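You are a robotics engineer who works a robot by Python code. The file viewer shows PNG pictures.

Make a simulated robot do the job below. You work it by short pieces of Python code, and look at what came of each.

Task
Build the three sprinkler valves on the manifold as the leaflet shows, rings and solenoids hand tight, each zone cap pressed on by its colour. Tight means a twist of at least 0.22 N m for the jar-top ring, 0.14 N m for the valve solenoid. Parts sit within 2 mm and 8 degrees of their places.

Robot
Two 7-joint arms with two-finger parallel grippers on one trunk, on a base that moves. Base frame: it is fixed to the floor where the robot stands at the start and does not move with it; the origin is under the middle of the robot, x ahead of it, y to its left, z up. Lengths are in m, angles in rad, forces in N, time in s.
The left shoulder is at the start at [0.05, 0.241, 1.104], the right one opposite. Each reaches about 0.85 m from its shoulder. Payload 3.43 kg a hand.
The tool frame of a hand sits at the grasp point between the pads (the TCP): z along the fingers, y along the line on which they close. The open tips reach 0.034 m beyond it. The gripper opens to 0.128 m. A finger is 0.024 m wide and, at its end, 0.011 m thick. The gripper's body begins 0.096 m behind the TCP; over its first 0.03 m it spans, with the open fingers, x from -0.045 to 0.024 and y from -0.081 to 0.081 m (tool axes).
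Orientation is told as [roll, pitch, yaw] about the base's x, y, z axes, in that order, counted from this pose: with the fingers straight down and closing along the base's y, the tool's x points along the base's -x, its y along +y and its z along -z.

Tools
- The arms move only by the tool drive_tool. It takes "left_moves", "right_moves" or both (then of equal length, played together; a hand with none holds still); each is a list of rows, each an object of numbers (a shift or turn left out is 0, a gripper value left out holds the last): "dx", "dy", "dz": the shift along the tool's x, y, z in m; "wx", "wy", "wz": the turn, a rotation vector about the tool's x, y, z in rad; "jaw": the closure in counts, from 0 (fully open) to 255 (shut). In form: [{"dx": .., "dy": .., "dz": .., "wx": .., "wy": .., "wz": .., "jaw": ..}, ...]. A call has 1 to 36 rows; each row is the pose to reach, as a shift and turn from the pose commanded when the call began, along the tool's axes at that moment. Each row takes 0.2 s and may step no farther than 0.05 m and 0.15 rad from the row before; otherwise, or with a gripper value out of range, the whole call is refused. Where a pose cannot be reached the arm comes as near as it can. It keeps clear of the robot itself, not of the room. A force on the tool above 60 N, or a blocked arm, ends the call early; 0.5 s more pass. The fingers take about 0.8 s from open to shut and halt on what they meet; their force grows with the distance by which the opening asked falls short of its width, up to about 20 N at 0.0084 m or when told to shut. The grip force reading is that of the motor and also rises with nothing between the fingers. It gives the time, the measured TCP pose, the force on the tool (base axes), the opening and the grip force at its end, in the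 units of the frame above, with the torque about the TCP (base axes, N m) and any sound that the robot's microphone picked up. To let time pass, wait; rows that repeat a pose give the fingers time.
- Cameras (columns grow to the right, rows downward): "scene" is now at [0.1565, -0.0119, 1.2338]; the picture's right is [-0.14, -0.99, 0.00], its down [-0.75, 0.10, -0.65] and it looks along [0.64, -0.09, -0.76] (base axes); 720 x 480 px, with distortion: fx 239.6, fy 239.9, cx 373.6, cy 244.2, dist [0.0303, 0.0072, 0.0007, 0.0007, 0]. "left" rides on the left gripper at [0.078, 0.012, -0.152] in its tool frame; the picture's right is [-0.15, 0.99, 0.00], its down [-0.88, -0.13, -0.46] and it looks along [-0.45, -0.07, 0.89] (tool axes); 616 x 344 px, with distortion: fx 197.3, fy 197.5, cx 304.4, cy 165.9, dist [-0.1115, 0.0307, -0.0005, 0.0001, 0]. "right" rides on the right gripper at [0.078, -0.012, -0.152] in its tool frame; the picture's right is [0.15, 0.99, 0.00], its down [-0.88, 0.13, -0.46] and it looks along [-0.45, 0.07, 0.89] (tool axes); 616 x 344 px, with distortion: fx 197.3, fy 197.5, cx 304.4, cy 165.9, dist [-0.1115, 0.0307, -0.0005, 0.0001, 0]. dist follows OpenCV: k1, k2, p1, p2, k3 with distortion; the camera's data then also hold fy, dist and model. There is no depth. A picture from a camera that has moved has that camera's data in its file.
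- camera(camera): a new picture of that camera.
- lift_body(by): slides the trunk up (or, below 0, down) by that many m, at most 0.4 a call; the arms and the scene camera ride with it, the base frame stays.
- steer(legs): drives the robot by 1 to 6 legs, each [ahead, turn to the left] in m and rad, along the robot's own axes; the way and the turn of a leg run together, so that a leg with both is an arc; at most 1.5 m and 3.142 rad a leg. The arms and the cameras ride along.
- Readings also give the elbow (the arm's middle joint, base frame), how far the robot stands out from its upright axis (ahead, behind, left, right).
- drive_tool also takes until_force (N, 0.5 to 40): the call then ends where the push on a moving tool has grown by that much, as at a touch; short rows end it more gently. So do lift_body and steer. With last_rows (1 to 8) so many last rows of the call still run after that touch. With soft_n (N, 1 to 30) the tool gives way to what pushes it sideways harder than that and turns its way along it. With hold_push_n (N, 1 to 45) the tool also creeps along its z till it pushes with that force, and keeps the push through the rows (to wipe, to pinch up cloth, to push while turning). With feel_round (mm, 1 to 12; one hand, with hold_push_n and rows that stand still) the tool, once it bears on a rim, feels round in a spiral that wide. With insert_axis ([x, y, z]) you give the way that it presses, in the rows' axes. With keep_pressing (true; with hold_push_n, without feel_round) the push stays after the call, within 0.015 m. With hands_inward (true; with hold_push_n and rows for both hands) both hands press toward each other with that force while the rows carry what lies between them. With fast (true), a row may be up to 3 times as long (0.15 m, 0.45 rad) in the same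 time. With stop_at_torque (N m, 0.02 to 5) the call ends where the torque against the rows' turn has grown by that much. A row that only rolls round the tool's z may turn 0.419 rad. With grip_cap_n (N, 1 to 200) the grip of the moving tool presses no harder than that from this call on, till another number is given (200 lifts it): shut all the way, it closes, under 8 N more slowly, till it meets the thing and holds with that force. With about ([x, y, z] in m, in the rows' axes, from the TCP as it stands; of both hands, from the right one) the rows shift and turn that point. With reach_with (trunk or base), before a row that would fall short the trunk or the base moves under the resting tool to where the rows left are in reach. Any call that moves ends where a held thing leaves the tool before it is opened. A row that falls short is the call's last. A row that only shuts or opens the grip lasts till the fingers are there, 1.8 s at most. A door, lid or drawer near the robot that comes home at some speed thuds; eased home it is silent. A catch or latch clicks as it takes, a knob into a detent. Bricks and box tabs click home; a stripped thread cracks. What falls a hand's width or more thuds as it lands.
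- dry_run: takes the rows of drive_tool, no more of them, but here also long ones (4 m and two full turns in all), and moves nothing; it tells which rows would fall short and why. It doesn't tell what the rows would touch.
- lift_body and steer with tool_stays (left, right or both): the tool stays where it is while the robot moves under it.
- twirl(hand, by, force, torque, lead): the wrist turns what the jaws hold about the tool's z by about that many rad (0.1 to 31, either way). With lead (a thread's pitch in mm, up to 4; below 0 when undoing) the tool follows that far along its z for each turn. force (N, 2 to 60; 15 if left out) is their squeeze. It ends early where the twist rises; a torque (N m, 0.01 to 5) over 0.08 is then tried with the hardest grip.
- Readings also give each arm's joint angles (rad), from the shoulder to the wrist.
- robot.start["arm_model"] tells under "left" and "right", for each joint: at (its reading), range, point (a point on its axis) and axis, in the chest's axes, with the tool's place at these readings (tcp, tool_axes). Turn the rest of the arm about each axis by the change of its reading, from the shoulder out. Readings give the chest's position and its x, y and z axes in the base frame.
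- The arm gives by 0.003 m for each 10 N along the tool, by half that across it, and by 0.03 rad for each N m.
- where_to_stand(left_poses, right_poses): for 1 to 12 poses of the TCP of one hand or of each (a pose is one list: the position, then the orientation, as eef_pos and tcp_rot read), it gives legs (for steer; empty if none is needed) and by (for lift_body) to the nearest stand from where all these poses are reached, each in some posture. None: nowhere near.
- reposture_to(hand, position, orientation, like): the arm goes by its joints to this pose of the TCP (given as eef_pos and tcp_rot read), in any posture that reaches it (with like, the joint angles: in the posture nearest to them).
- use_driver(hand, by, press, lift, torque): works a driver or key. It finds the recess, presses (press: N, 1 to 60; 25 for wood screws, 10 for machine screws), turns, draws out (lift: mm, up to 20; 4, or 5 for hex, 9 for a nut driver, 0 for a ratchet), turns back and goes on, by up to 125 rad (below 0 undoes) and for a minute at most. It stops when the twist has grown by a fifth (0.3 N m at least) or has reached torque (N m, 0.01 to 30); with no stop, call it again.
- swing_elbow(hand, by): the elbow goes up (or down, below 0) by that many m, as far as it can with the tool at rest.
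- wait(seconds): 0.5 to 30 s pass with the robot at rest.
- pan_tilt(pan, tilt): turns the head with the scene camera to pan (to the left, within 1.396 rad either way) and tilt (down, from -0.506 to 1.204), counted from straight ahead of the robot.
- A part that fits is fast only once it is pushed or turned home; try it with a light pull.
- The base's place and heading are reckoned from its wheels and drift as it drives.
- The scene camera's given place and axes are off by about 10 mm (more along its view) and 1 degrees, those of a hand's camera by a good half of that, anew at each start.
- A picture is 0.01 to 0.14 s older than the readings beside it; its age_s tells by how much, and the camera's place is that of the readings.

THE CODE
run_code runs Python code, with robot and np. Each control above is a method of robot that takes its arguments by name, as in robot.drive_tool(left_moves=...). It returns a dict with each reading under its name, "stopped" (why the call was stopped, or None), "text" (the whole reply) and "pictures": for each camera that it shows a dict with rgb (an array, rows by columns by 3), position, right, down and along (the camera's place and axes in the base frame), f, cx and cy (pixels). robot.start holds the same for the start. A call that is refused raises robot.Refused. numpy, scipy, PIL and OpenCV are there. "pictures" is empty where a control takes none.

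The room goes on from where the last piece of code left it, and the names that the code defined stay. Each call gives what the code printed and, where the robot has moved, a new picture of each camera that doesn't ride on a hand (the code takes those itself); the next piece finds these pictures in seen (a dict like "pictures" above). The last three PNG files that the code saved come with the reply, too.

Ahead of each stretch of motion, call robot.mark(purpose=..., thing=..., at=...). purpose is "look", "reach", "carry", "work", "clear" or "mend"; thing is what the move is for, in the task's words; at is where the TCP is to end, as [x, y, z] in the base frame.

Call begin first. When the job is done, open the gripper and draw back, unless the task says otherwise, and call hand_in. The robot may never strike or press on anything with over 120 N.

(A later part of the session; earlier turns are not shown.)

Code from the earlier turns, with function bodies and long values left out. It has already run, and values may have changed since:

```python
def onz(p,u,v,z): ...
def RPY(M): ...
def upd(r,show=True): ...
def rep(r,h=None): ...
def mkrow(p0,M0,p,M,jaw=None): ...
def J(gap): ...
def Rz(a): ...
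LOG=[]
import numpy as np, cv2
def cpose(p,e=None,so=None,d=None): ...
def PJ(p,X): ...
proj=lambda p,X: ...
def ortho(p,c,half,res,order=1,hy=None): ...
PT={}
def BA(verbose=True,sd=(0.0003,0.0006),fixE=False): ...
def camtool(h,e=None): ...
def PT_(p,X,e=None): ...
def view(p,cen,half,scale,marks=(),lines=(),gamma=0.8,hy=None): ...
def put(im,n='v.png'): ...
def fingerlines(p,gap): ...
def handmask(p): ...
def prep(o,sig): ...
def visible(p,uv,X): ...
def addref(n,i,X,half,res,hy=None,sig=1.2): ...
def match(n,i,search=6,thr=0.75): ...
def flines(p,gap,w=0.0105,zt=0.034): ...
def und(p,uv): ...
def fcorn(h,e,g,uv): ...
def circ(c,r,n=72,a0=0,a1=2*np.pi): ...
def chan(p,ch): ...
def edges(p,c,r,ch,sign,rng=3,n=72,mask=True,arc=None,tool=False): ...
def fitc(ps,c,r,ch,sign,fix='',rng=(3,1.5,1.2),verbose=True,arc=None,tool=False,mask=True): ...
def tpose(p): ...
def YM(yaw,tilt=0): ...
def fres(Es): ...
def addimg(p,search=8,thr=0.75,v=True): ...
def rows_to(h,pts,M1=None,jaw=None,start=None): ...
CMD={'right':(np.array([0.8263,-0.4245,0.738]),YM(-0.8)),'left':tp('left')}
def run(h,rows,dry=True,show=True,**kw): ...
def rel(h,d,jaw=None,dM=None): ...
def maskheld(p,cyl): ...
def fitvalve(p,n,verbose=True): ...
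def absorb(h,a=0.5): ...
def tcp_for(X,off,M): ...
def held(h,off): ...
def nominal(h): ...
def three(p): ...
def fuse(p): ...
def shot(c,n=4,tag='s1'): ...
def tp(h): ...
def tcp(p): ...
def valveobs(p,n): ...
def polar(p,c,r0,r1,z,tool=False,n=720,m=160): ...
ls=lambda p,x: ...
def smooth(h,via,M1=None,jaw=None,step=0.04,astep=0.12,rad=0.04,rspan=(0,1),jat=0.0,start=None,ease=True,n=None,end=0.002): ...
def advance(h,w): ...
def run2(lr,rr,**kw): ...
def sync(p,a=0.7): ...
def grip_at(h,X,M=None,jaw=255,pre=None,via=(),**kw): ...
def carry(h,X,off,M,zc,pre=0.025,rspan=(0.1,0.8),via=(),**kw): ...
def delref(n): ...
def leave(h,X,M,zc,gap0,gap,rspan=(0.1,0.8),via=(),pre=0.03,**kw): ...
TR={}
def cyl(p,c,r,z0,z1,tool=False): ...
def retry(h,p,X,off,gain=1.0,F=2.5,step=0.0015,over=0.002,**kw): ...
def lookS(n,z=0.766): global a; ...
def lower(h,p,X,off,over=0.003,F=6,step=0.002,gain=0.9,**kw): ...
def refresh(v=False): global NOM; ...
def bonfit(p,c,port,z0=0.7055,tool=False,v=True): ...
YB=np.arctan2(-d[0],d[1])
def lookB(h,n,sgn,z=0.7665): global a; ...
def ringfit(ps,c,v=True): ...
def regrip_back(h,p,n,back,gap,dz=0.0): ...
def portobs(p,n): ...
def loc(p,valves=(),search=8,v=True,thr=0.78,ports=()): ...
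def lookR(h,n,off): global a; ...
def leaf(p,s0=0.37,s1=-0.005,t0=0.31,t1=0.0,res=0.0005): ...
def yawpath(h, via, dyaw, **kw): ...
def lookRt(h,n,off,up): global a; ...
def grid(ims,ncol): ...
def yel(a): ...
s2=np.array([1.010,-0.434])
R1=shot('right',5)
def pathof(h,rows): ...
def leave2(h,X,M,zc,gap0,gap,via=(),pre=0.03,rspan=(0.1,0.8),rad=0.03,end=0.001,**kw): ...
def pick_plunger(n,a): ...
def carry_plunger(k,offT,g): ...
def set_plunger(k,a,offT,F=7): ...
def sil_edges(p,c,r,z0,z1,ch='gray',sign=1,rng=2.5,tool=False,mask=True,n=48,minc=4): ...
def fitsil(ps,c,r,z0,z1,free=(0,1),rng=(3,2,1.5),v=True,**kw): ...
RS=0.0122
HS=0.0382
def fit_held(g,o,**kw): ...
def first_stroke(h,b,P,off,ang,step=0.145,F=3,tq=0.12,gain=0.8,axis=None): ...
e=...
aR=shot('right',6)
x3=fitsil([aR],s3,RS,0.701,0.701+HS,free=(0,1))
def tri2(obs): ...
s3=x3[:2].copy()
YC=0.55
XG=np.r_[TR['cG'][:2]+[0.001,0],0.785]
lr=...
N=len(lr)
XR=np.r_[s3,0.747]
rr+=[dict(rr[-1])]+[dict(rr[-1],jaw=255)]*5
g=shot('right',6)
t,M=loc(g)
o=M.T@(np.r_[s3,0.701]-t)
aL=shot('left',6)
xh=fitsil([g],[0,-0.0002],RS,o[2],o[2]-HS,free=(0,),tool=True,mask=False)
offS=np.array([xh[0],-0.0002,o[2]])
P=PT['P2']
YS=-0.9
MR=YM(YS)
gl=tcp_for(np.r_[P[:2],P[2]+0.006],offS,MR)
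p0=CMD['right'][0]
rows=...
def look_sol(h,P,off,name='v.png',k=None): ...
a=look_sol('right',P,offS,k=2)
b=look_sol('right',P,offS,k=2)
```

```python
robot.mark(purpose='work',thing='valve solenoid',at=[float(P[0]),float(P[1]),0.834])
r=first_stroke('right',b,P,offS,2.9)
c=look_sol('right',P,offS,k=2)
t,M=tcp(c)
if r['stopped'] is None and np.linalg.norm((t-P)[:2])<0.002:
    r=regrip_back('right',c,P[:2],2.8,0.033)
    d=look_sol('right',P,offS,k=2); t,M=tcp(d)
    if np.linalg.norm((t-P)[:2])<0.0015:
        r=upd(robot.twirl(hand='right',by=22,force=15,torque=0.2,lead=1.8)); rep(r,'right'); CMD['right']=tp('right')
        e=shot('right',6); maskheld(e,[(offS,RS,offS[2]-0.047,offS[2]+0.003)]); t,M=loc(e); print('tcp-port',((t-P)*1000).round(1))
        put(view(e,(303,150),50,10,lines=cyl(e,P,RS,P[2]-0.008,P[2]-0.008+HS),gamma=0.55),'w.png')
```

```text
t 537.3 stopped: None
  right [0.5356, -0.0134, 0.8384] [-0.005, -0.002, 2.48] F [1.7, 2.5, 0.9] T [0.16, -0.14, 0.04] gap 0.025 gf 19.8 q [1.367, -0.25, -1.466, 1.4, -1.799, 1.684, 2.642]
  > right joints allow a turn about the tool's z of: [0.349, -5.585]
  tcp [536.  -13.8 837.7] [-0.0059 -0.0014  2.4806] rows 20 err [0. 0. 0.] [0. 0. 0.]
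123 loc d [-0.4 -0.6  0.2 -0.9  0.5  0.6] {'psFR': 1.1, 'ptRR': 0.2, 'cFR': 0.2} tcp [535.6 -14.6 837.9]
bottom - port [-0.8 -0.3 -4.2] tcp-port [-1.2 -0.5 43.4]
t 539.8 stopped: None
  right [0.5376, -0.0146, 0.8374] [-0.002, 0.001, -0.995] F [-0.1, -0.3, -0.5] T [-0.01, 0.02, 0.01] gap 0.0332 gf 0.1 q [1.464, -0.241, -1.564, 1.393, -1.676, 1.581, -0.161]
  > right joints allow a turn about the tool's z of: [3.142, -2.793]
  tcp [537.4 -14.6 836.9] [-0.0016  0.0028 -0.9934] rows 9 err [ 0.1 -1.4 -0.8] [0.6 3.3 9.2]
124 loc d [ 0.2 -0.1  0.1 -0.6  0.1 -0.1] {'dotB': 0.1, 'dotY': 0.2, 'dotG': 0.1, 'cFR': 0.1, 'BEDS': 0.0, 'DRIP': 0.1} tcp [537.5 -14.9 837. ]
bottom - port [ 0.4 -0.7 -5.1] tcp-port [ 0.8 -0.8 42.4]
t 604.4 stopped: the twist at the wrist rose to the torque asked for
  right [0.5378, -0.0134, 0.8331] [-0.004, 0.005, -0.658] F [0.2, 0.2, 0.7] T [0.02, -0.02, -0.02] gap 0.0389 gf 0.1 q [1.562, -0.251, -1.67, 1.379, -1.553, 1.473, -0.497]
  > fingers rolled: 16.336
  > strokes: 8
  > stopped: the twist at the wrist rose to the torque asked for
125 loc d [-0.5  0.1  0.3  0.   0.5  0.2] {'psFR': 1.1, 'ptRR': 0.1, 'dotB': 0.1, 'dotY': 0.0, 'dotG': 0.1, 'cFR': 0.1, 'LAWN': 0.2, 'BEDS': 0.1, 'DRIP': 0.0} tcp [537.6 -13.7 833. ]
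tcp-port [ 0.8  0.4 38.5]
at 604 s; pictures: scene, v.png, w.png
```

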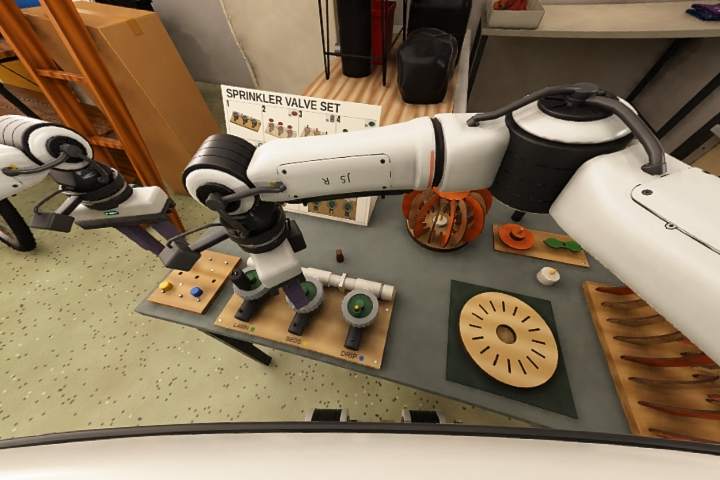

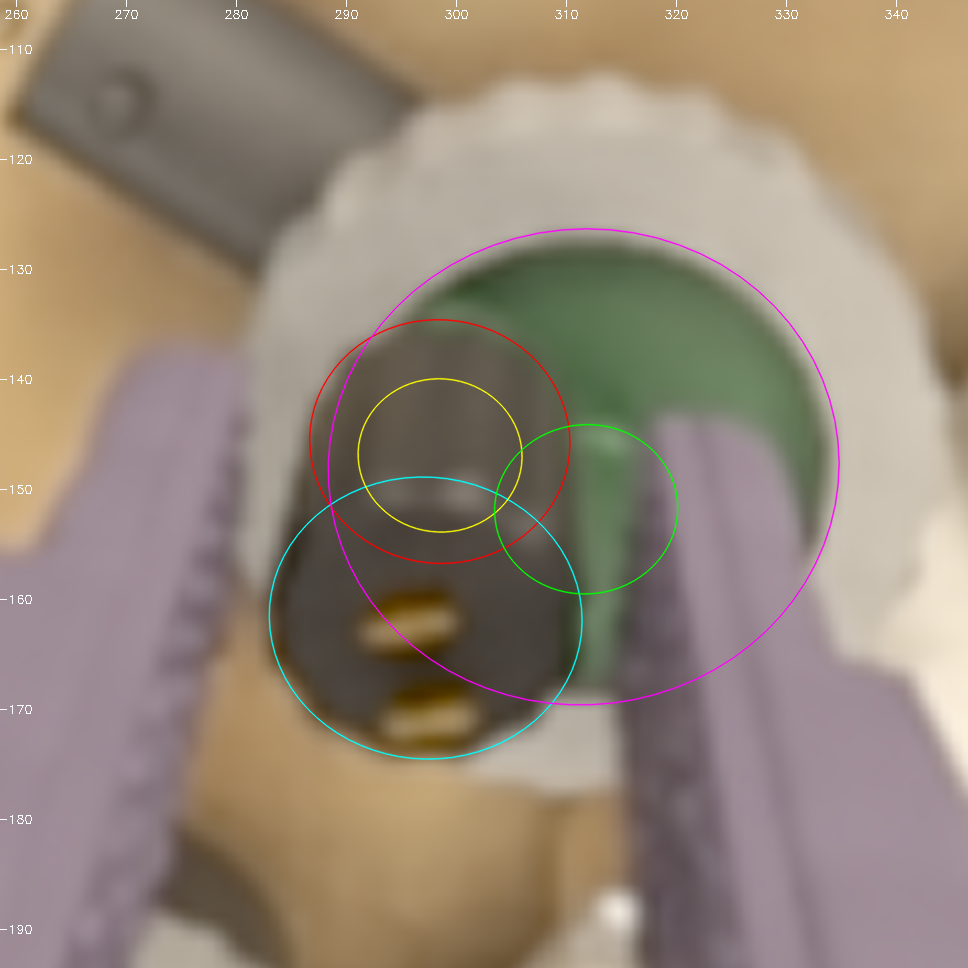

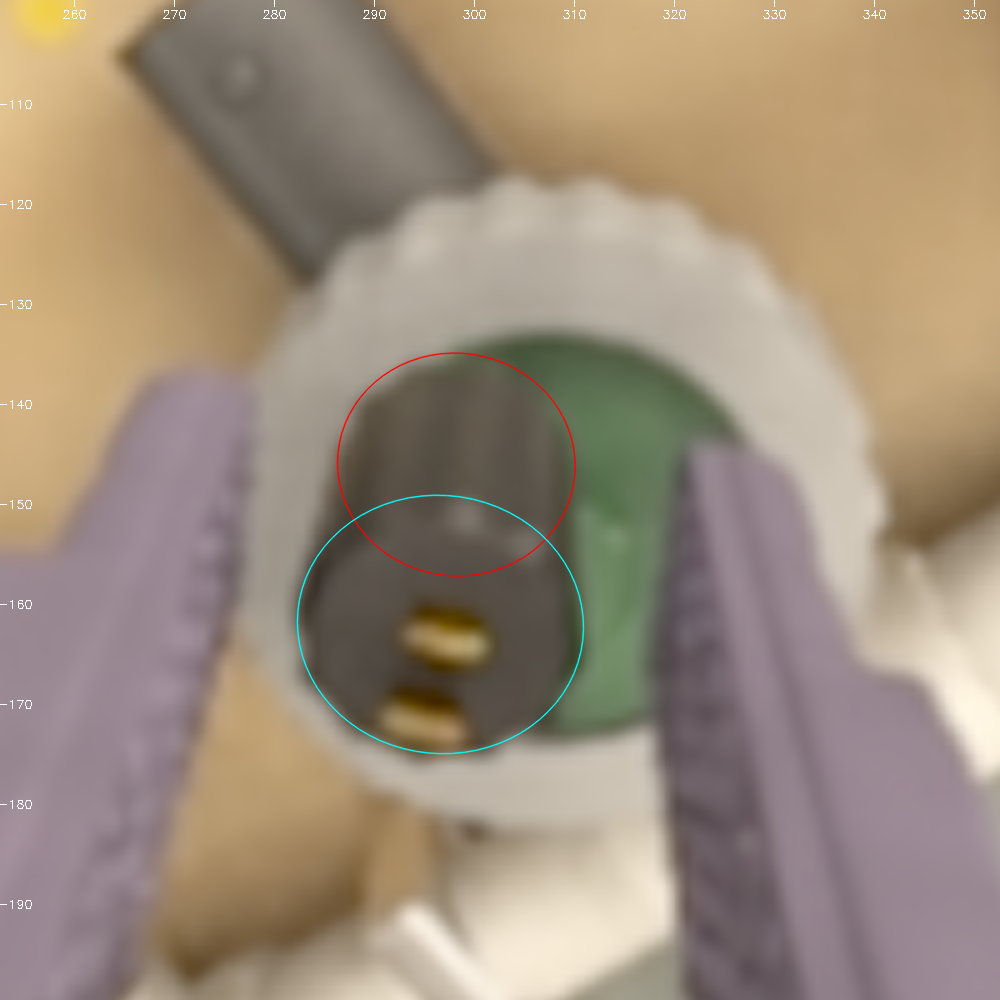

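```python
c2=[]
for p in LOG:
    t,M=cpose(p); X=np.r_[s2,0.72]; q=(X-t)@M; uv=PJ(p,X); H,W=p['rgb'].shape[:2]
    if q[2]>0.05 and 12<uv[0]<W-12 and 12<uv[1]<H-12 and abs(q[0]/q[2])<2 and abs(q[1]/q[2])<1.3: c2.append((p['id'],p['cam'],uv.round(0),round(float(np.linalg.norm(q)),2)))
print(c2)
def longrow(h,X,M):
    p0,M0=CMD[h]; return mkrow(p0,M0,X,M)
dirn=np.arctan2(-0.434+0.487,1.010-0.398)
for tilt in(0,0.05,0.1,0.15):
    Mx=YM(dirn-np.pi,-tilt)
    X=np.r_[s2,0.722]-Mx@[0,0,0.025]
    rows=[longrow('right',[0.54,-0.02,0.90],CMD['right'][1]),longrow('right',[0.75,-0.42,0.93],YM(-2.2)),longrow('right',X+[0,0,0.06],Mx),longrow('right',X,Mx)]
    print(tilt,X.round(3),Mx[:,2].round(2),robot.dry_run(right_moves=rows)['text'][:500])
```

```text
[(0, 'scene', array([448., 164.]), 1.08), (1, 'left', array([210., 292.]), 0.95), (2, 'right', array([225., 285.]), 0.83), (3, 'scene', array([448., 163.]), 1.08), (4, 'left', array([214., 134.]), 1.09), (5, 'left', array([122., 283.]), 1.05), (6, 'right', array([225., 285.]), 0.83), (7, 'scene', array([119., 201.]), 1.09), (8, 'left', array([104., 243.]), 0.9), (9, 'right', array([234., 246.]), 0.65), (10, 'scene', array([494., 180.]), 0.9), (11, 'left', array([ 69., 207.]), 0.85), (12, 'right', array([222., 206.]), 0.55), (13, 'scene', array([518., 213.]), 0.82), (14, 'right', array([368., 233.]), 0.33), (15, 'right', array([379., 264.]), 0.29), (16, 'scene', array([518., 214.]), 0.82), (17, 'right', array([455., 228.]), 0.31), (18, 'right', array([460., 229.]), 0.31), (19, 'right', array([313., 313.]), 0.64), (20, 'right', array([312., 329.]), 0.65), (21, 'right', array([311., 330.]), 0.65), (22, 'right', array([311., 332.]), 0.65), (25, 'right', array([315., 302.]), 0.62), (26, 'scene', array([518., 214.]), 0.82), (27, 'left',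 array([178., 286.]), 0.46), (28, 'right', array([443.,  47.]), 0.41), (29, 'left', array([169., 300.]), 0.45), (32, 'left', array([187., 312.]), 0.53), (33, 'left', array([180., 324.]), 0.52), (36, 'scene', array([518., 214.]), 0.82), (39, 'scene', array([518., 214.]), 0.82), (46, 'scene', array([518., 213.]), 0.82), (59, 'scene', array([518., 213.]), 0.82), (61, 'left', array([110., 305.]), 0.8), (62, 'left', array([101., 315.]), 0.8), (68, 'right', array([120., 202.]), 0.32), (74, 'scene', array([520., 211.]), 0.81), (76, 'scene', array([520., 211.]), 0.81), (82, 'scene', array([520., 211.]), 0.81), (84, 'right', array([120., 202.]), 0.32), (85, 'right', array([ 81., 217.]), 0.29), (89, 'right', array([270., 330.]), 0.65), (90, 'scene', array([519., 212.]), 0.81), (92, 'scene', array([519., 212.]), 0.81), (93, 'scene', array([519., 212.]), 0.81), (96, 'scene', array([519., 211.]), 0.81), (114, 'left', array([104., 301.]), 0.81), (118, 'scene', array([518., 213.]), 0.82), (121, 'right', array([308., 332.]), 0.75)]
0 [ 1.01  -0.434  0.747] [ 0.  0. -1.] right hand would fall short: row 3, 4 (row 3: the arm is stretched; short by 0.005 m and 0.017 rad; no clear posture reaches the last pose from here; it does with the base 0.1 m ahead and 0.0 to the left; it does with the tool turned by [0.017, -0.262, 0.0] rad about the base axes; with reach_with the robot looks for a place from which the rows are in reach)
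0.05 [ 1.009 -0.434  0.747] [ 0.05  0.   -1.  ] right hand would fall short: row 4 (row 4: the arm is stretched; short by 0.006 m and 0.0 rad; the last pose is in reach with the trunk moved by -0.05 m; with reach_with the robot looks for a place from which the rows are in reach)
0.1 [ 1.008 -0.434  0.747] [ 0.1   0.01 -1.  ] every row is in reach
0.15 [ 1.006 -0.434  0.747] [ 0.15  0.01 -0.99] every row is in reach
at 604 s; pictures: scene
```

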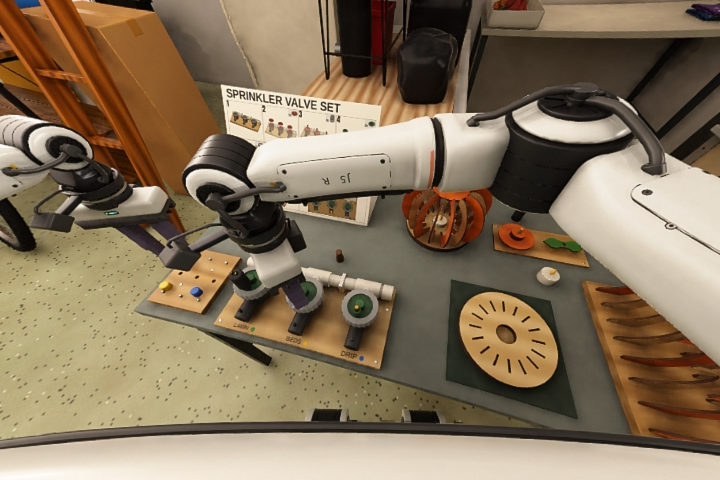

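```python
ids=(14,15,17,18,84,85,28)
x2=fitsil([LOG[i] for i in ids],s2,RS,0.701,0.701+HS,free=(0,1),rng=(4,3,2,1.5))
put(grid([view(LOG[i],PJ(LOG[i],np.r_[x2[:2],0.722]),50,4,lines=cyl(LOG[i],x2,RS,0.701,0.701+HS),gamma=0.7) for i in (14,15,17,84,85,28)],3),'v.png')
# orange lid with its pin on the small board
print(tri2([(aR,120,72.5),(R1,518,43.5)]))
for uv in[(95,19),(285,45),(277,125),(119,105)]: print(onz(aR,*uv,0.707).round(3))
print(onz(aR,150,28,0.712).round(3),onz(aR,130,28,0.712).round(3))
```

```text
cyl [1009.72 -435.6    12.2   701.    739.2 ] n [0, 0, 88, 95, 36, 78, 72] med 0.17
(array([ 0.9213, -0.4338,  0.751 ]), [array([-0.3, -0.4]), array([-0.3,  0.4])])
[ 0.961 -0.377  0.707]
[ 0.99  -0.593  0.707]
[ 0.895 -0.605  0.707]
[ 0.867 -0.388  0.707]
[ 0.969 -0.44   0.712] [ 0.964 -0.418  0.712]
at 604 s; pictures: v.png
```

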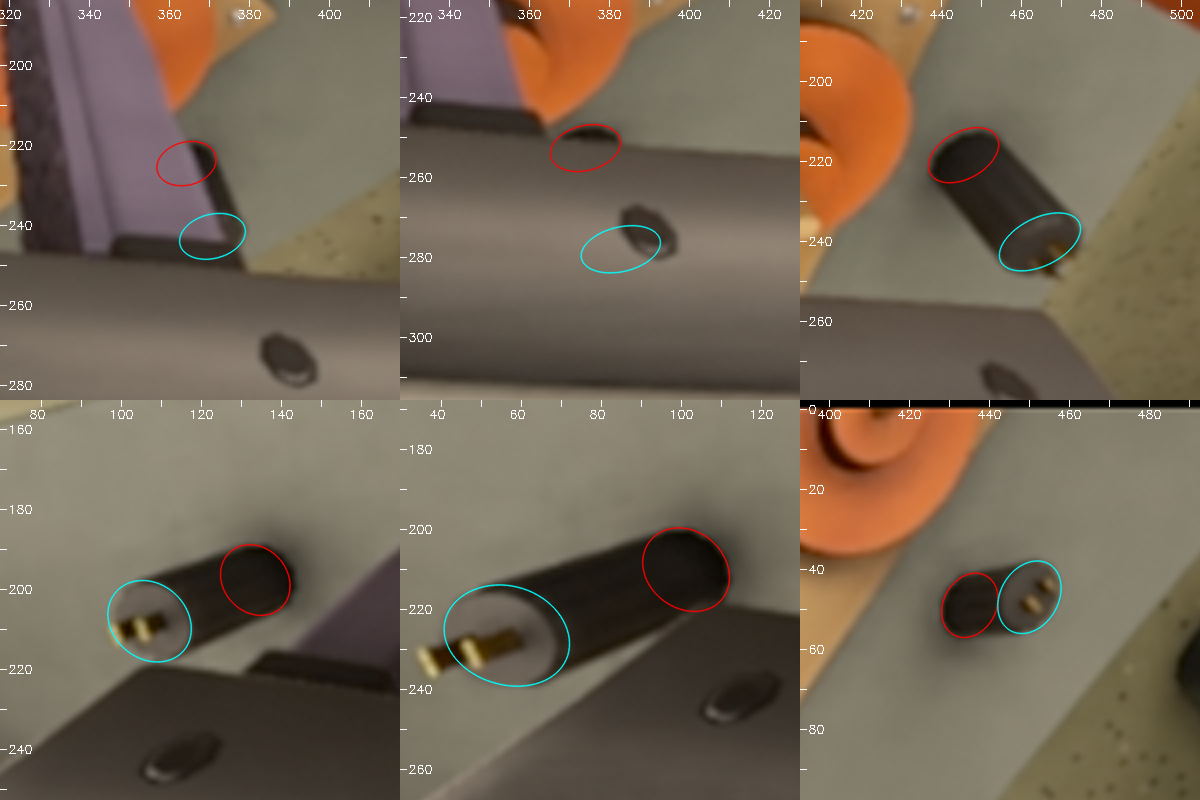

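```python
s2=x2[:2].copy(); sync(e,0.7)
dirn=np.arctan2(s2[1]+0.487,s2[0]-0.398); TL=0.13
MT=YM(dirn-np.pi,-TL)
XG2=np.r_[s2,0.7265]-MT@[0,0,0.021]
XH=XG2+[-0.003,0,0.047]
p0=CMD['right'][0]
rows=smooth('right',[np.r_[p0[:2],0.905],[0.66,-0.27,0.90],[0.82,-0.44,0.885],[XH[0]-0.02,XH[1],0.85],XH],MT,jaw=J(0.044),jat=0.3,rad=0.04,end=0.001,rspan=(0.08,0.85),step=0.042,astep=0.13)
print((pathof('right',rows)*1000).round(0))
robot.mark(purpose='reach',thing='valve solenoid',at=XG2.tolist())
r=run('right',rows)
a=shot('right',6); t,M=loc(a)
xa=fitsil([a],s2,RS,0.701,0.701+HS,free=(0,1))
put(view(a,PJ(a,np.r_[s2,0.725]),36,13,lines=cyl(a,xa,RS,0.701,0.701+HS),gamma=0.55),'v.png')
put(view(a,(308,172),308,2,hy=172),'r.png')
```

```text
[[ 538.  -14.  849.]
 [ 539.  -17.  885.]
 [ 551.  -42.  904.]
 [ 565.  -71.  904.]
 [ 579. -101.  903.]
 [ 594. -131.  903.]
 [ 608. -161.  902.]
 [ 622. -190.  902.]
 [ 636. -220.  901.]
 [ 651. -249.  900.]
 [ 669. -277.  899.]
 [ 690. -302.  897.]
 [ 712. -326.  895.]
 [ 735. -350.  893.]
 [ 757. -374.  891.]
 [ 780. -397.  889.]
 [ 803. -421.  886.]
 [ 832. -436.  882.]
 [ 864. -439.  876.]
 [ 896. -438.  869.]
 [ 930. -437.  861.]
 [ 970. -436.  848.]
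 [ 993. -436.  822.]
 [1000. -436.  806.]
 [1002. -436.  799.]
 [1003. -436.  796.]
 [1004. -436.  794.]]
t 610.2 stopped: None
  right [1.0045, -0.435, 0.7949] [0.0, 0.128, -3.053] F [-0.1, -1.0, 0.1] T [0.04, 0.02, 0.02] gap 0.0444 gf 0.0 q [1.452, 0.625, -1.613, 0.728, -1.6, 1.307, 0.38]
  > right joints allow a turn about the tool's z of: [2.618, -3.316]
  tcp [1005.4 -435.1  794.9] [ 0.0009  0.127  -3.0529] rows 27 err [1.4 0.7 0.5] [-1.1  2.9  4.7]
126 no marks
cyl [1009.54 -436.31   12.2   701.    739.2 ] n [60] med 0.22
at 610 s; pictures: scene, v.png, r.png
```

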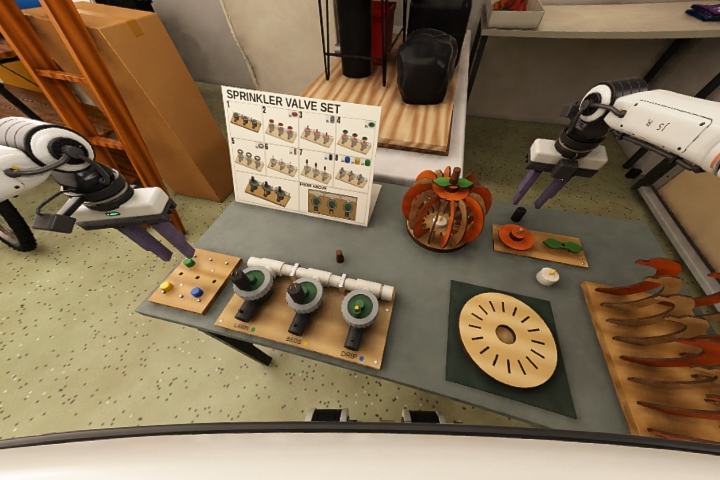

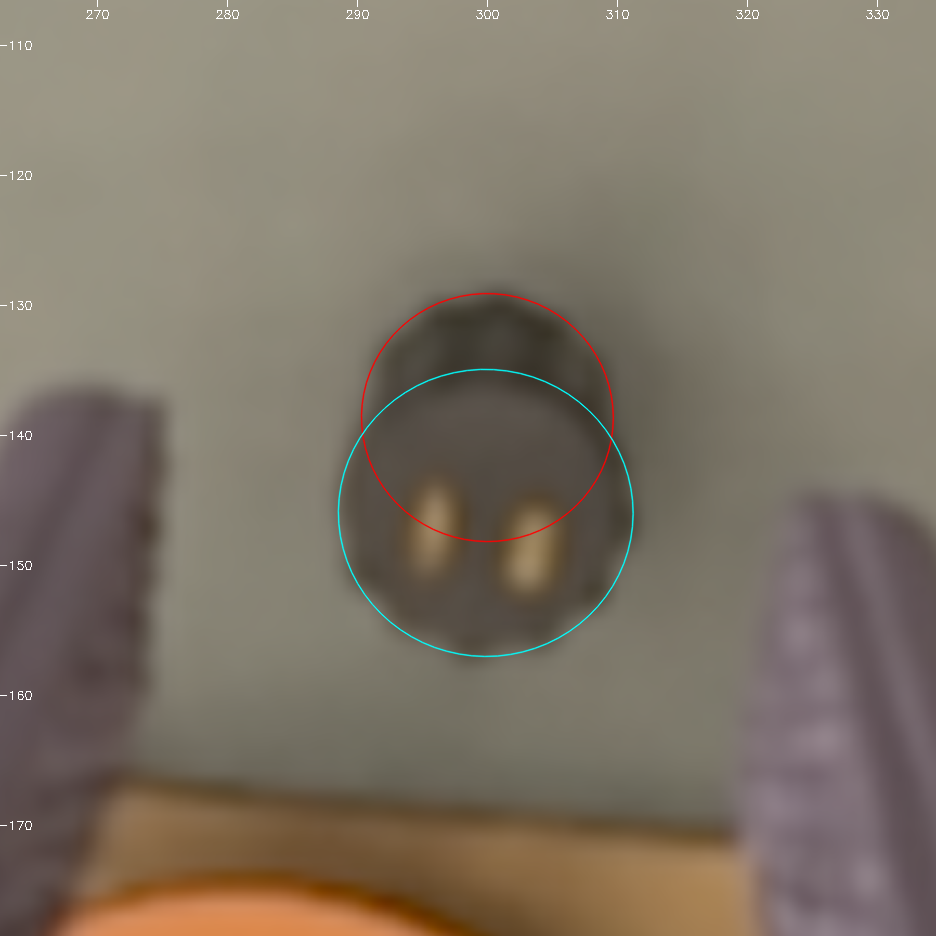

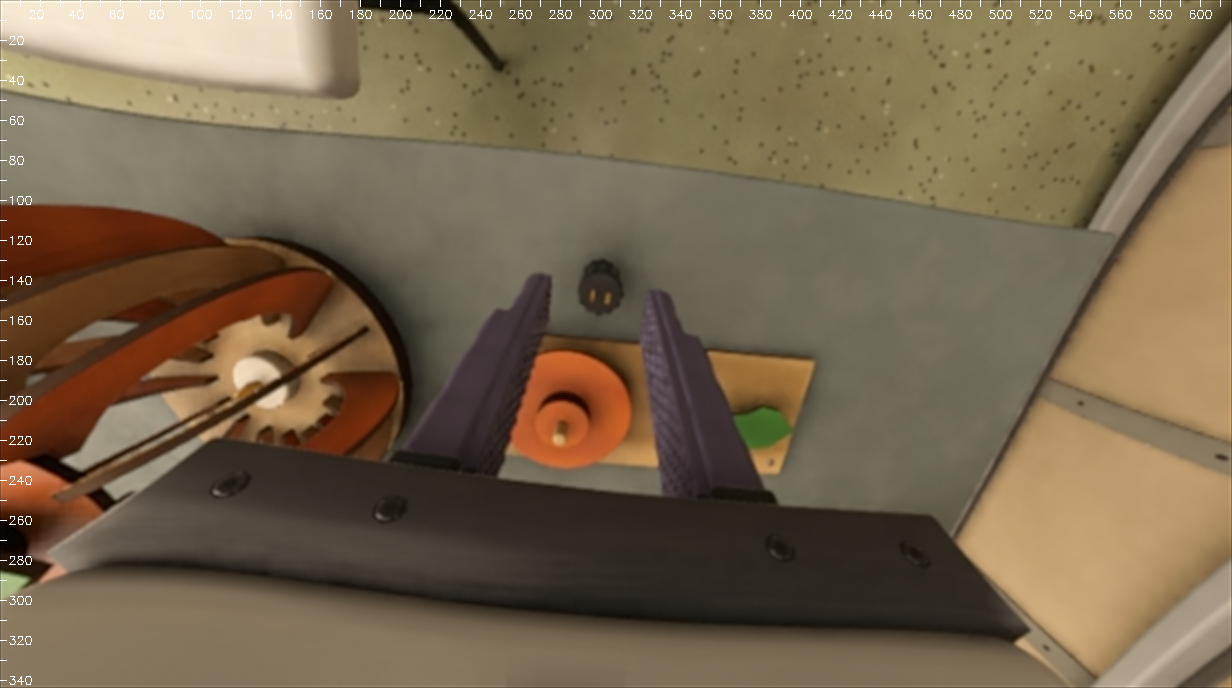

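```python
s2=xa[:2].copy(); sync(a,0.9)
XG2=np.r_[s2,0.7265]-MT@[0,0,0.021]
robot.mark(purpose='reach',thing='valve solenoid',at=XG2.tolist())
r=grip_at('right',XG2,MT)
g=shot('right',6); t,M=loc(g)
xg=fitsil([g],s2,RS,0.701,0.701+HS,free=(0,),mask=False)
offS=M.T@(np.r_[xg[:2],0.701]-t); axS=M.T@np.array([0,0,-1.]); print('bottom in tool',(offS*1000).round(2),'axis',axS.round(4))
put(view(g,(300,150),30,16,lines=cyl(g,xg,RS,0.701,0.701+HS),gamma=0.55),'v.png')
```

```text
t 612.4 stopped: None
  right [1.008, -0.435, 0.7474] [0.0, 0.128, -3.051] F [-0.4, 0.5, 1.1] T [0.0, 0.04, -0.02] gap 0.0252 gf 20.0 q [1.365, 0.564, -1.606, 0.609, -1.593, 1.223, 0.326]
  > right joints allow a turn about the tool's z of: [2.618, -3.316]
  tcp [1008.3 -435.1  747.1] [ 0.0001  0.1279 -3.0531] rows 6 err [ 1.5  1.5 -0.2] [-0.3  2.1  4.6]
127 no marks
cyl [1010.9  -436.31   12.2   701.    739.2 ] n [52] med 0.85
bottom in tool [-3.44  1.45 46.08] axis [-0.1275 -0.0001  0.9918]
at 612 s; pictures: scene, v.png
```

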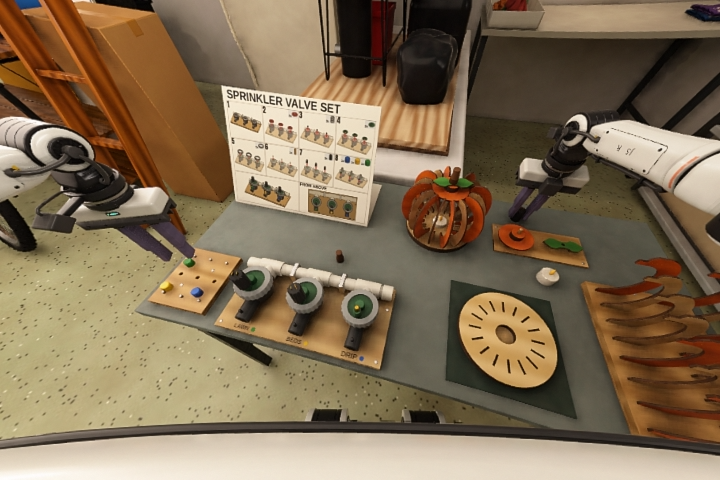

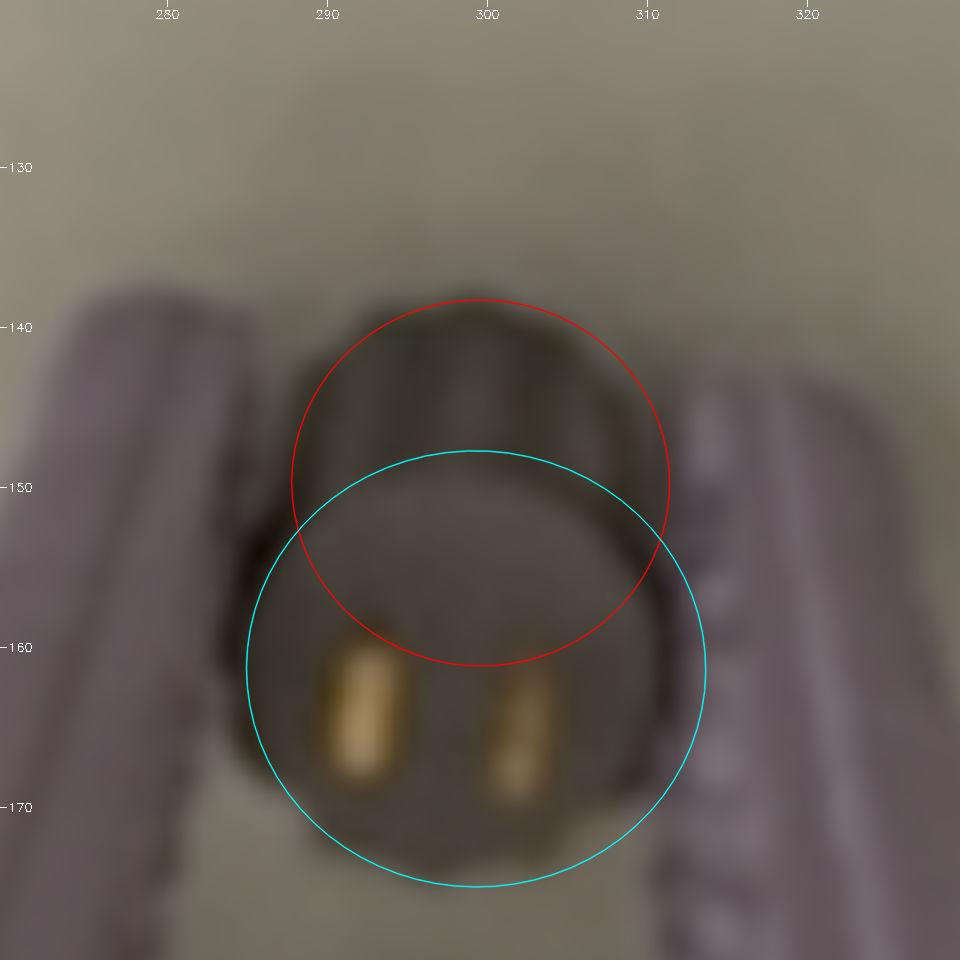

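```python
c0=t+M@np.array([offS[0],-0.0002,offS[2]])
xg=fitsil([g],c0[:2],RS,0.701,0.701+HS,free=(0,1),mask=False)
o=M.T@(np.r_[xg[:2],0.701]-t); print((o*1000).round(2))
offS=np.array([o[0],-0.0002,o[2]])
P=PT['P3']; CMD['right']=(t,M)
dy=2.15; MR=Rz(dy)@M
gl=tcp_for(np.r_[P[:2],P[2]+0.006],offS,MR); p0=t
rows=yawpath('right',[np.r_[p0[0]-0.012,p0[1],0.85],[0.80,-0.43,0.885],np.r_[gl[0]+0.025,gl[1]-0.035,0.89],np.r_[gl[:2],gl[2]+0.025],gl],dy,rad=0.035,end=0.001,rspan=(0.3,0.88),step=0.042,astep=0.13)
print((pathof('right',rows)*1000).round(0))
robot.mark(purpose='carry',thing='valve solenoid',at=[float(gl[0]),float(gl[1]),0.839])
r=run('right',rows)
def look_tilt(h,P,off,ax,name='v.png',k=None):
    a=shot(h,6); maskheld(a,[(off,RS+0.002,off[2]-0.047,off[2]),(off-0.045*ax,RS+0.002,off[2]-0.047,off[2]-0.02)]); t,M=loc(a)
    B=t+M@off; T=t+M@(off-HS*ax)
    print('bottom - port',((B-P)*1000).round(1),'tcp-port',((t-P)*1000).round(1),'axis',(M@ax).round(4))
    L=[PJ(a,circ(B,RS)),PJ(a,circ(T,RS)),PJ(a,circ(P,0.0075))]
    if k: L+=[PJ(a,circ(np.r_[PT['V%d'%k][:2],0.783],0.009)),PJ(a,circ(np.r_[PT['V%d'%k][:2],0.7746],0.025))]
    put(view(a,(303,150),44,11,lines=L,gamma=0.55),name); return a
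a=look_tilt('right',P,offS,axS,k=3)
```

```text
cyl [1010.89 -434.95   12.2   701.    739.2 ] n [61] med 0.34
[-3.32  0.1  46.09]
[[1006. -435.  763.]
 [1002. -435.  799.]
 [ 992. -435.  838.]
 [ 957. -434.  857.]
 [ 916. -433.  864.]
 [ 878. -432.  871.]
 [ 854. -431.  875.]
 [ 830. -431.  880.]
 [ 807. -425.  883.]
 [ 787. -413.  885.]
 [ 770. -395.  886.]
 [ 755. -376.  886.]
 [ 739. -358.  886.]
 [ 723. -339.  887.]
 [ 708. -321.  887.]
 [ 692. -302.  887.]
 [ 676. -284.  888.]
 [ 661. -265.  888.]
 [ 645. -247.  889.]
 [ 629. -228.  889.]
 [ 614. -209.  889.]
 [ 598. -191.  890.]
 [ 577. -165.  886.]
 [ 559. -140.  873.]
 [ 554. -134.  859.]
 [ 554. -133.  851.]
 [ 554. -133.  848.]
 [ 554. -133.  847.]]
t 618.3 stopped: None
  right [0.5535, -0.1318, 0.846] [0.001, 0.125, -0.91] F [-0.2, -0.3, -1.6] T [0.0, -0.03, -0.03] gap 0.0252 gf 20.0 q [1.567, 0.22, -1.644, 1.955, -1.587, 1.379, -0.143]
  > right joints allow a turn about the tool's z of: [3.142, -2.793]
  tcp [ 553.3 -132.   845.3] [ 0.0025  0.1255 -0.9086] rows 28 err [-0.6  1.4 -1.3] [-0.4 -3.4 -5.8]
128 loc d [-0.1 -0.2  0.2 -0.4 -0.2 -0.3] {'psFR': 0.1, 'dotB': 0.1, 'dotY': 0.1, 'cFR': 0.1, 'BEDS': 0.3, 'DRIP': 0.1} tcp [ 553.2 -132.2  845.5]
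bottom - port [-0.5  1.1  4.9] tcp-port [ 1.1 -0.8 51. ] axis [ 0.0036 -0.0008 -1.    ]
at 618 s; pictures: scene, v.png
```

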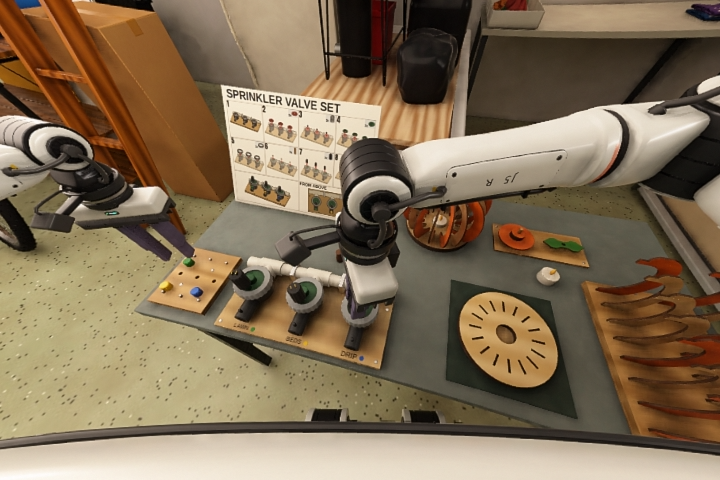

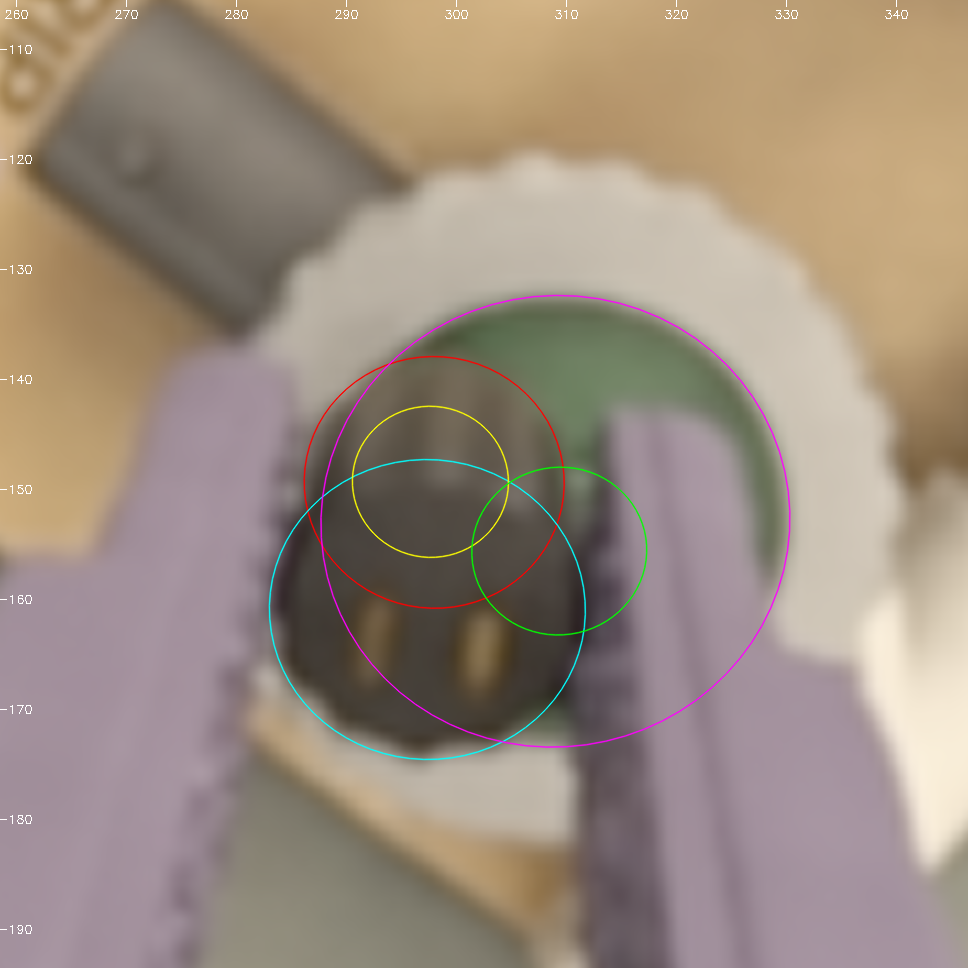

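```python
robot.mark(purpose='carry',thing='valve solenoid',at=[float(gl[0]),float(gl[1]),0.838])
r=lower('right',a,P,offS,over=0.007,F=5,step=0.002)
b=look_tilt('right',P,offS,axS,k=3)
```

```text
shift [ 0.5 -1.1 -4.9]
t 620.3 stopped: stopped in row 7 (right hand): the force on the tool changed by as much as was asked; the commanded pose now lies on the row's line, as far along as the tool got
  right [0.5535, -0.1331, 0.8395] [0.001, 0.125, -0.91] F [-0.9, 0.3, 0.7] T [0.04, 0.04, 0.0] gap 0.0252 gf 19.7 q [1.555, 0.222, -1.656, 1.953, -1.602, 1.368, -0.143]
  > right joints allow a turn about the tool's z of: [3.142, -2.793]
  > stopped in row 7 (right hand): the force on the tool changed by as much as was asked; the commanded pose now lies on the row's line, as far along as the tool got
  tcp [ 553.6 -133.2  838.2] [ 0.0019  0.1255 -0.9106] rows 7 err [0. 0. 0.] [0. 0. 0.]
129 loc d [-0.   0.   0.  -0.2 -0.9  0.8] {'psFR': 0.2, 'dotB': 0.1, 'dotY': 0.2, 'cFR': 0.1, 'BEDS': 0.1, 'DRIP': 0.1} tcp [ 553.7 -133.1  838.2]
bottom - port [ 0.1  0.2 -2.4] tcp-port [ 1.6 -1.7 43.8] axis [ 0.0038 -0.0009 -1.    ]
at 620 s; pictures: scene, v.png
```

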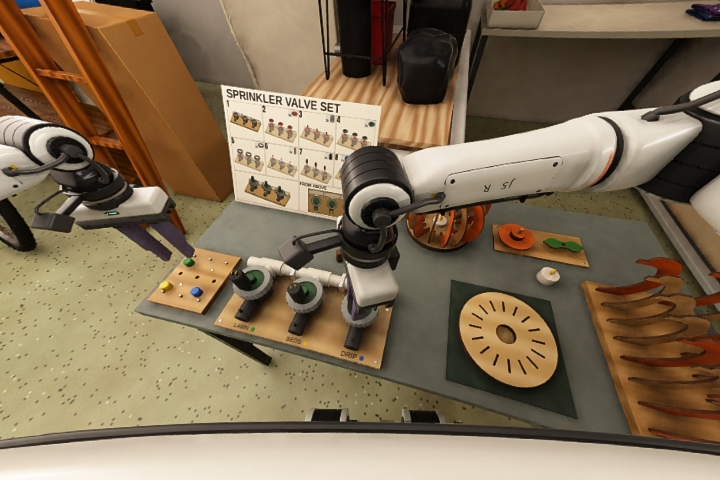

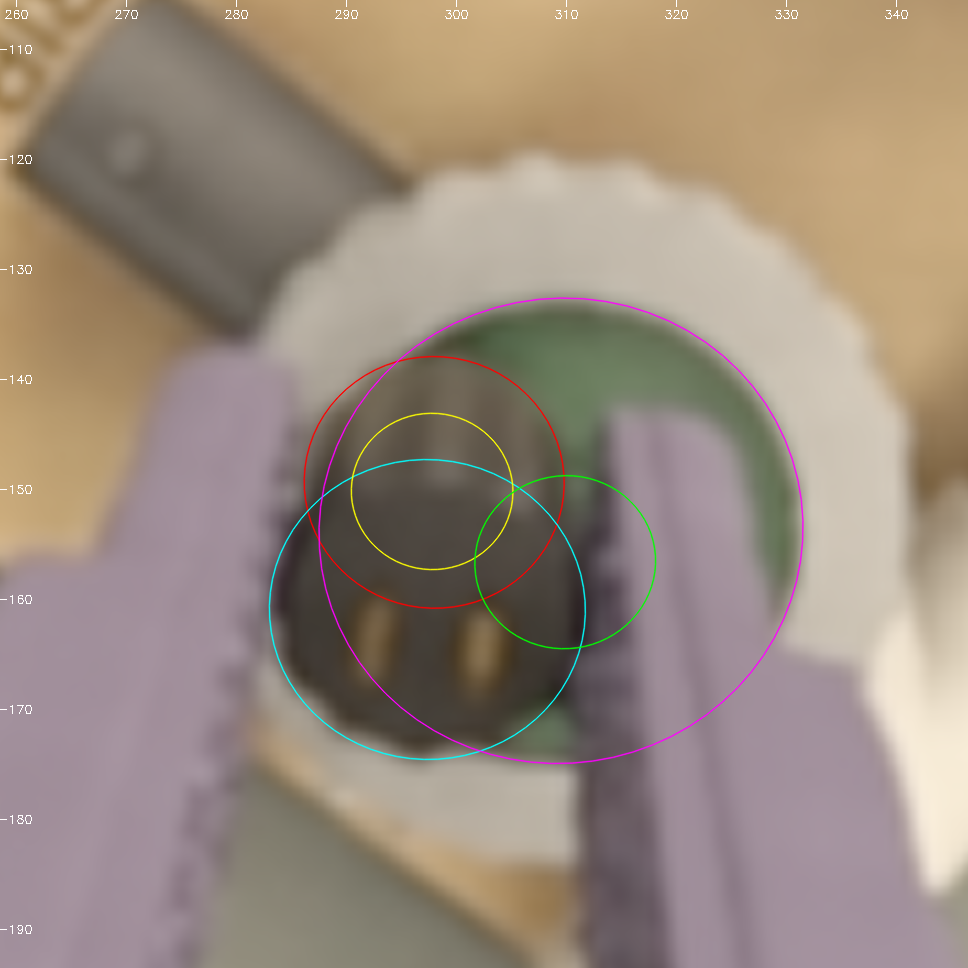

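```python
robot.mark(purpose='work',thing='valve solenoid',at=[float(P[0]),float(P[1]),0.834])
r=first_stroke('right',b,P,offS,2.6,axis=axS,step=0.14)
c=look_tilt('right',P,offS,axS,k=3)
```

```text
t 624.6 stopped: None
  right [0.5484, -0.1287, 0.838] [0.003, 0.13, 2.77] F [-1.8, 1.2, 3.1] T [0.04, 0.04, 0.02] gap 0.0252 gf 19.9 q [1.484, 0.031, -1.604, 1.888, -1.733, 1.677, 2.58]
  > right joints allow a turn about the tool's z of: [0.524, -5.585]
  tcp [ 549.2 -130.   837.7] [0.0028 0.1315 2.772 ] rows 19 err [0. 0. 0.] [0. 0. 0.]
130 loc d [ 0.1 -0.5 -0.2  0.3 -0.3  0.1] {'psRR': 0.3, 'ptRR': 0.3, 'pmFR': 0.4, 'disc1': 0.2, 'disc2': 0.1, 'dotG': 0.2, 'cFR': 0.3} tcp [ 549.4 -130.4  837.5]
bottom - port [-0.1  0.1 -3.1] tcp-port [-2.7  1.  43. ] axis [ 0.0027 -0.0035 -1.    ]
at 625 s; pictures: scene, v.png
```

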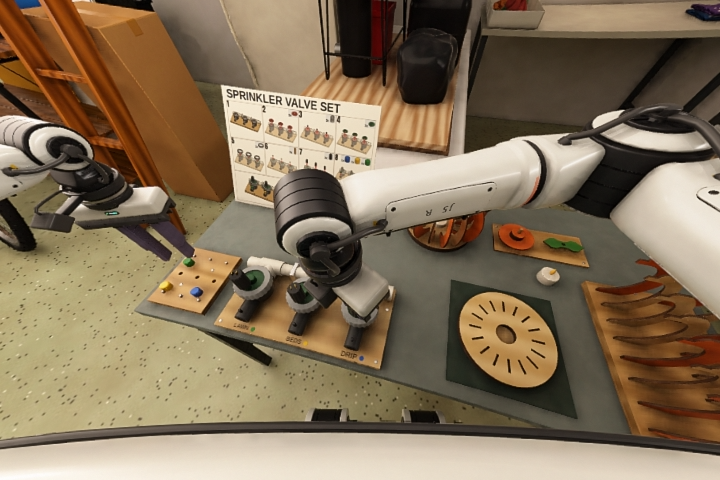

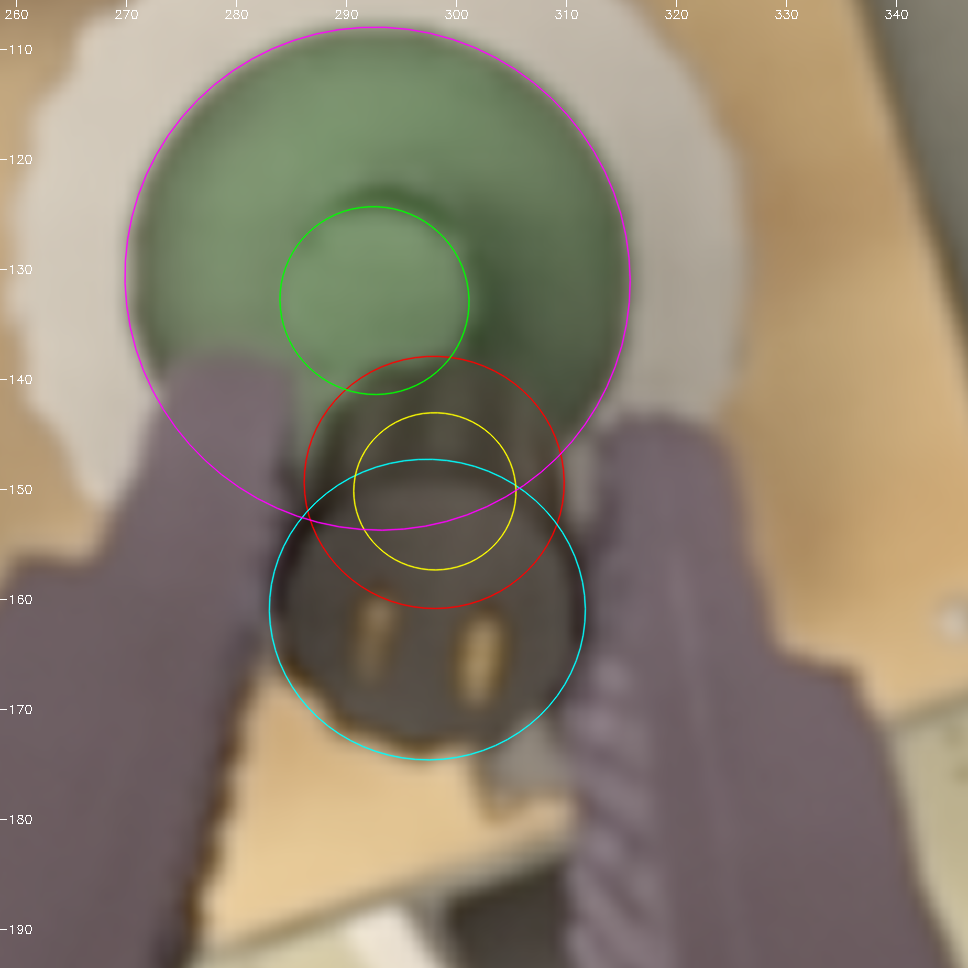

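```python
r=regrip_back('right',c,P[:2],2.7,0.036)
offU=np.array([0,-0.0002,0.046])
d=look_sol('right',P,offU,k=3); t,M=tcp(d); print(RPY(M))
if np.linalg.norm((t-P)[:2])<0.0014:
    r=upd(robot.twirl(hand='right',by=22,force=15,torque=0.2,lead=1.8)); rep(r,'right'); CMD['right']=tp('right')
    e=shot('right',6); maskheld(e,[(offU,RS,offU[2]-0.047,offU[2]+0.003)]); t,M=loc(e); print('tcp-port',((t-P)*1000).round(1))
    put(view(e,(303,150),50,10,lines=cyl(e,P,RS,P[2]-0.008,P[2]-0.008+HS),gamma=0.55),'w.png')
```

```text
t 627.3 stopped: None
  right [0.5511, -0.1315, 0.836] [0.002, -0.001, -0.805] F [0.4, 0.4, -0.3] T [0.01, 0.0, 0.0] gap 0.0361 gf 0.1 q [1.52, 0.117, -1.625, 1.894, -1.641, 1.532, -0.202]
  > right joints allow a turn about the tool's z of: [3.316, -2.793]
  tcp [ 551.6 -131.1  836.5] [ 0.003  -0.0021 -0.804 ] rows 9 err [-0.3 -0.1 -1.2] [ 1.  -3.5  7.3]
131 loc d [ 0.5  0.1  0.1  0.3 -0.1 -0.6] {'psFR': 0.4, 'dotB': 0.0, 'dotY': 0.1, 'cFR': 0.1, 'DRIP': 0.1} tcp [ 552.1 -131.   836.6]
bottom - port [ 0.   0.3 -3.9] tcp-port [-0.   0.4 42.1]
[ 0.0033 -0.0019 -0.8046]
t 690.9 stopped: the twist at the wrist rose to the torque asked for
  right [0.5513, -0.1309, 0.8324] [0.0, -0.007, -0.709] F [0.0, -0.1, -0.1] T [-0.01, -0.01, -0.04] gap 0.0398 gf 0.1 q [1.496, 0.115, -1.62, 1.892, -1.662, 1.546, -0.298]
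  > fingers rolled: 16.04
  > strokes: 8
  > stopped: the twist at the wrist rose to the torque asked for
132 loc d [ 0.2  0.1 -0.2  0.5  0.3 -0.4] {'psFR': 0.1, 'dotB': 0.0, 'dotY': 0.1, 'cFR': 0.1, 'BEDS': 0.1, 'DRIP': 0.1} tcp [ 551.3 -131.5  831.8]
tcp-port [-0.8 -0.1 37.4]
at 691 s; pictures: scene, v.png, w.png
```

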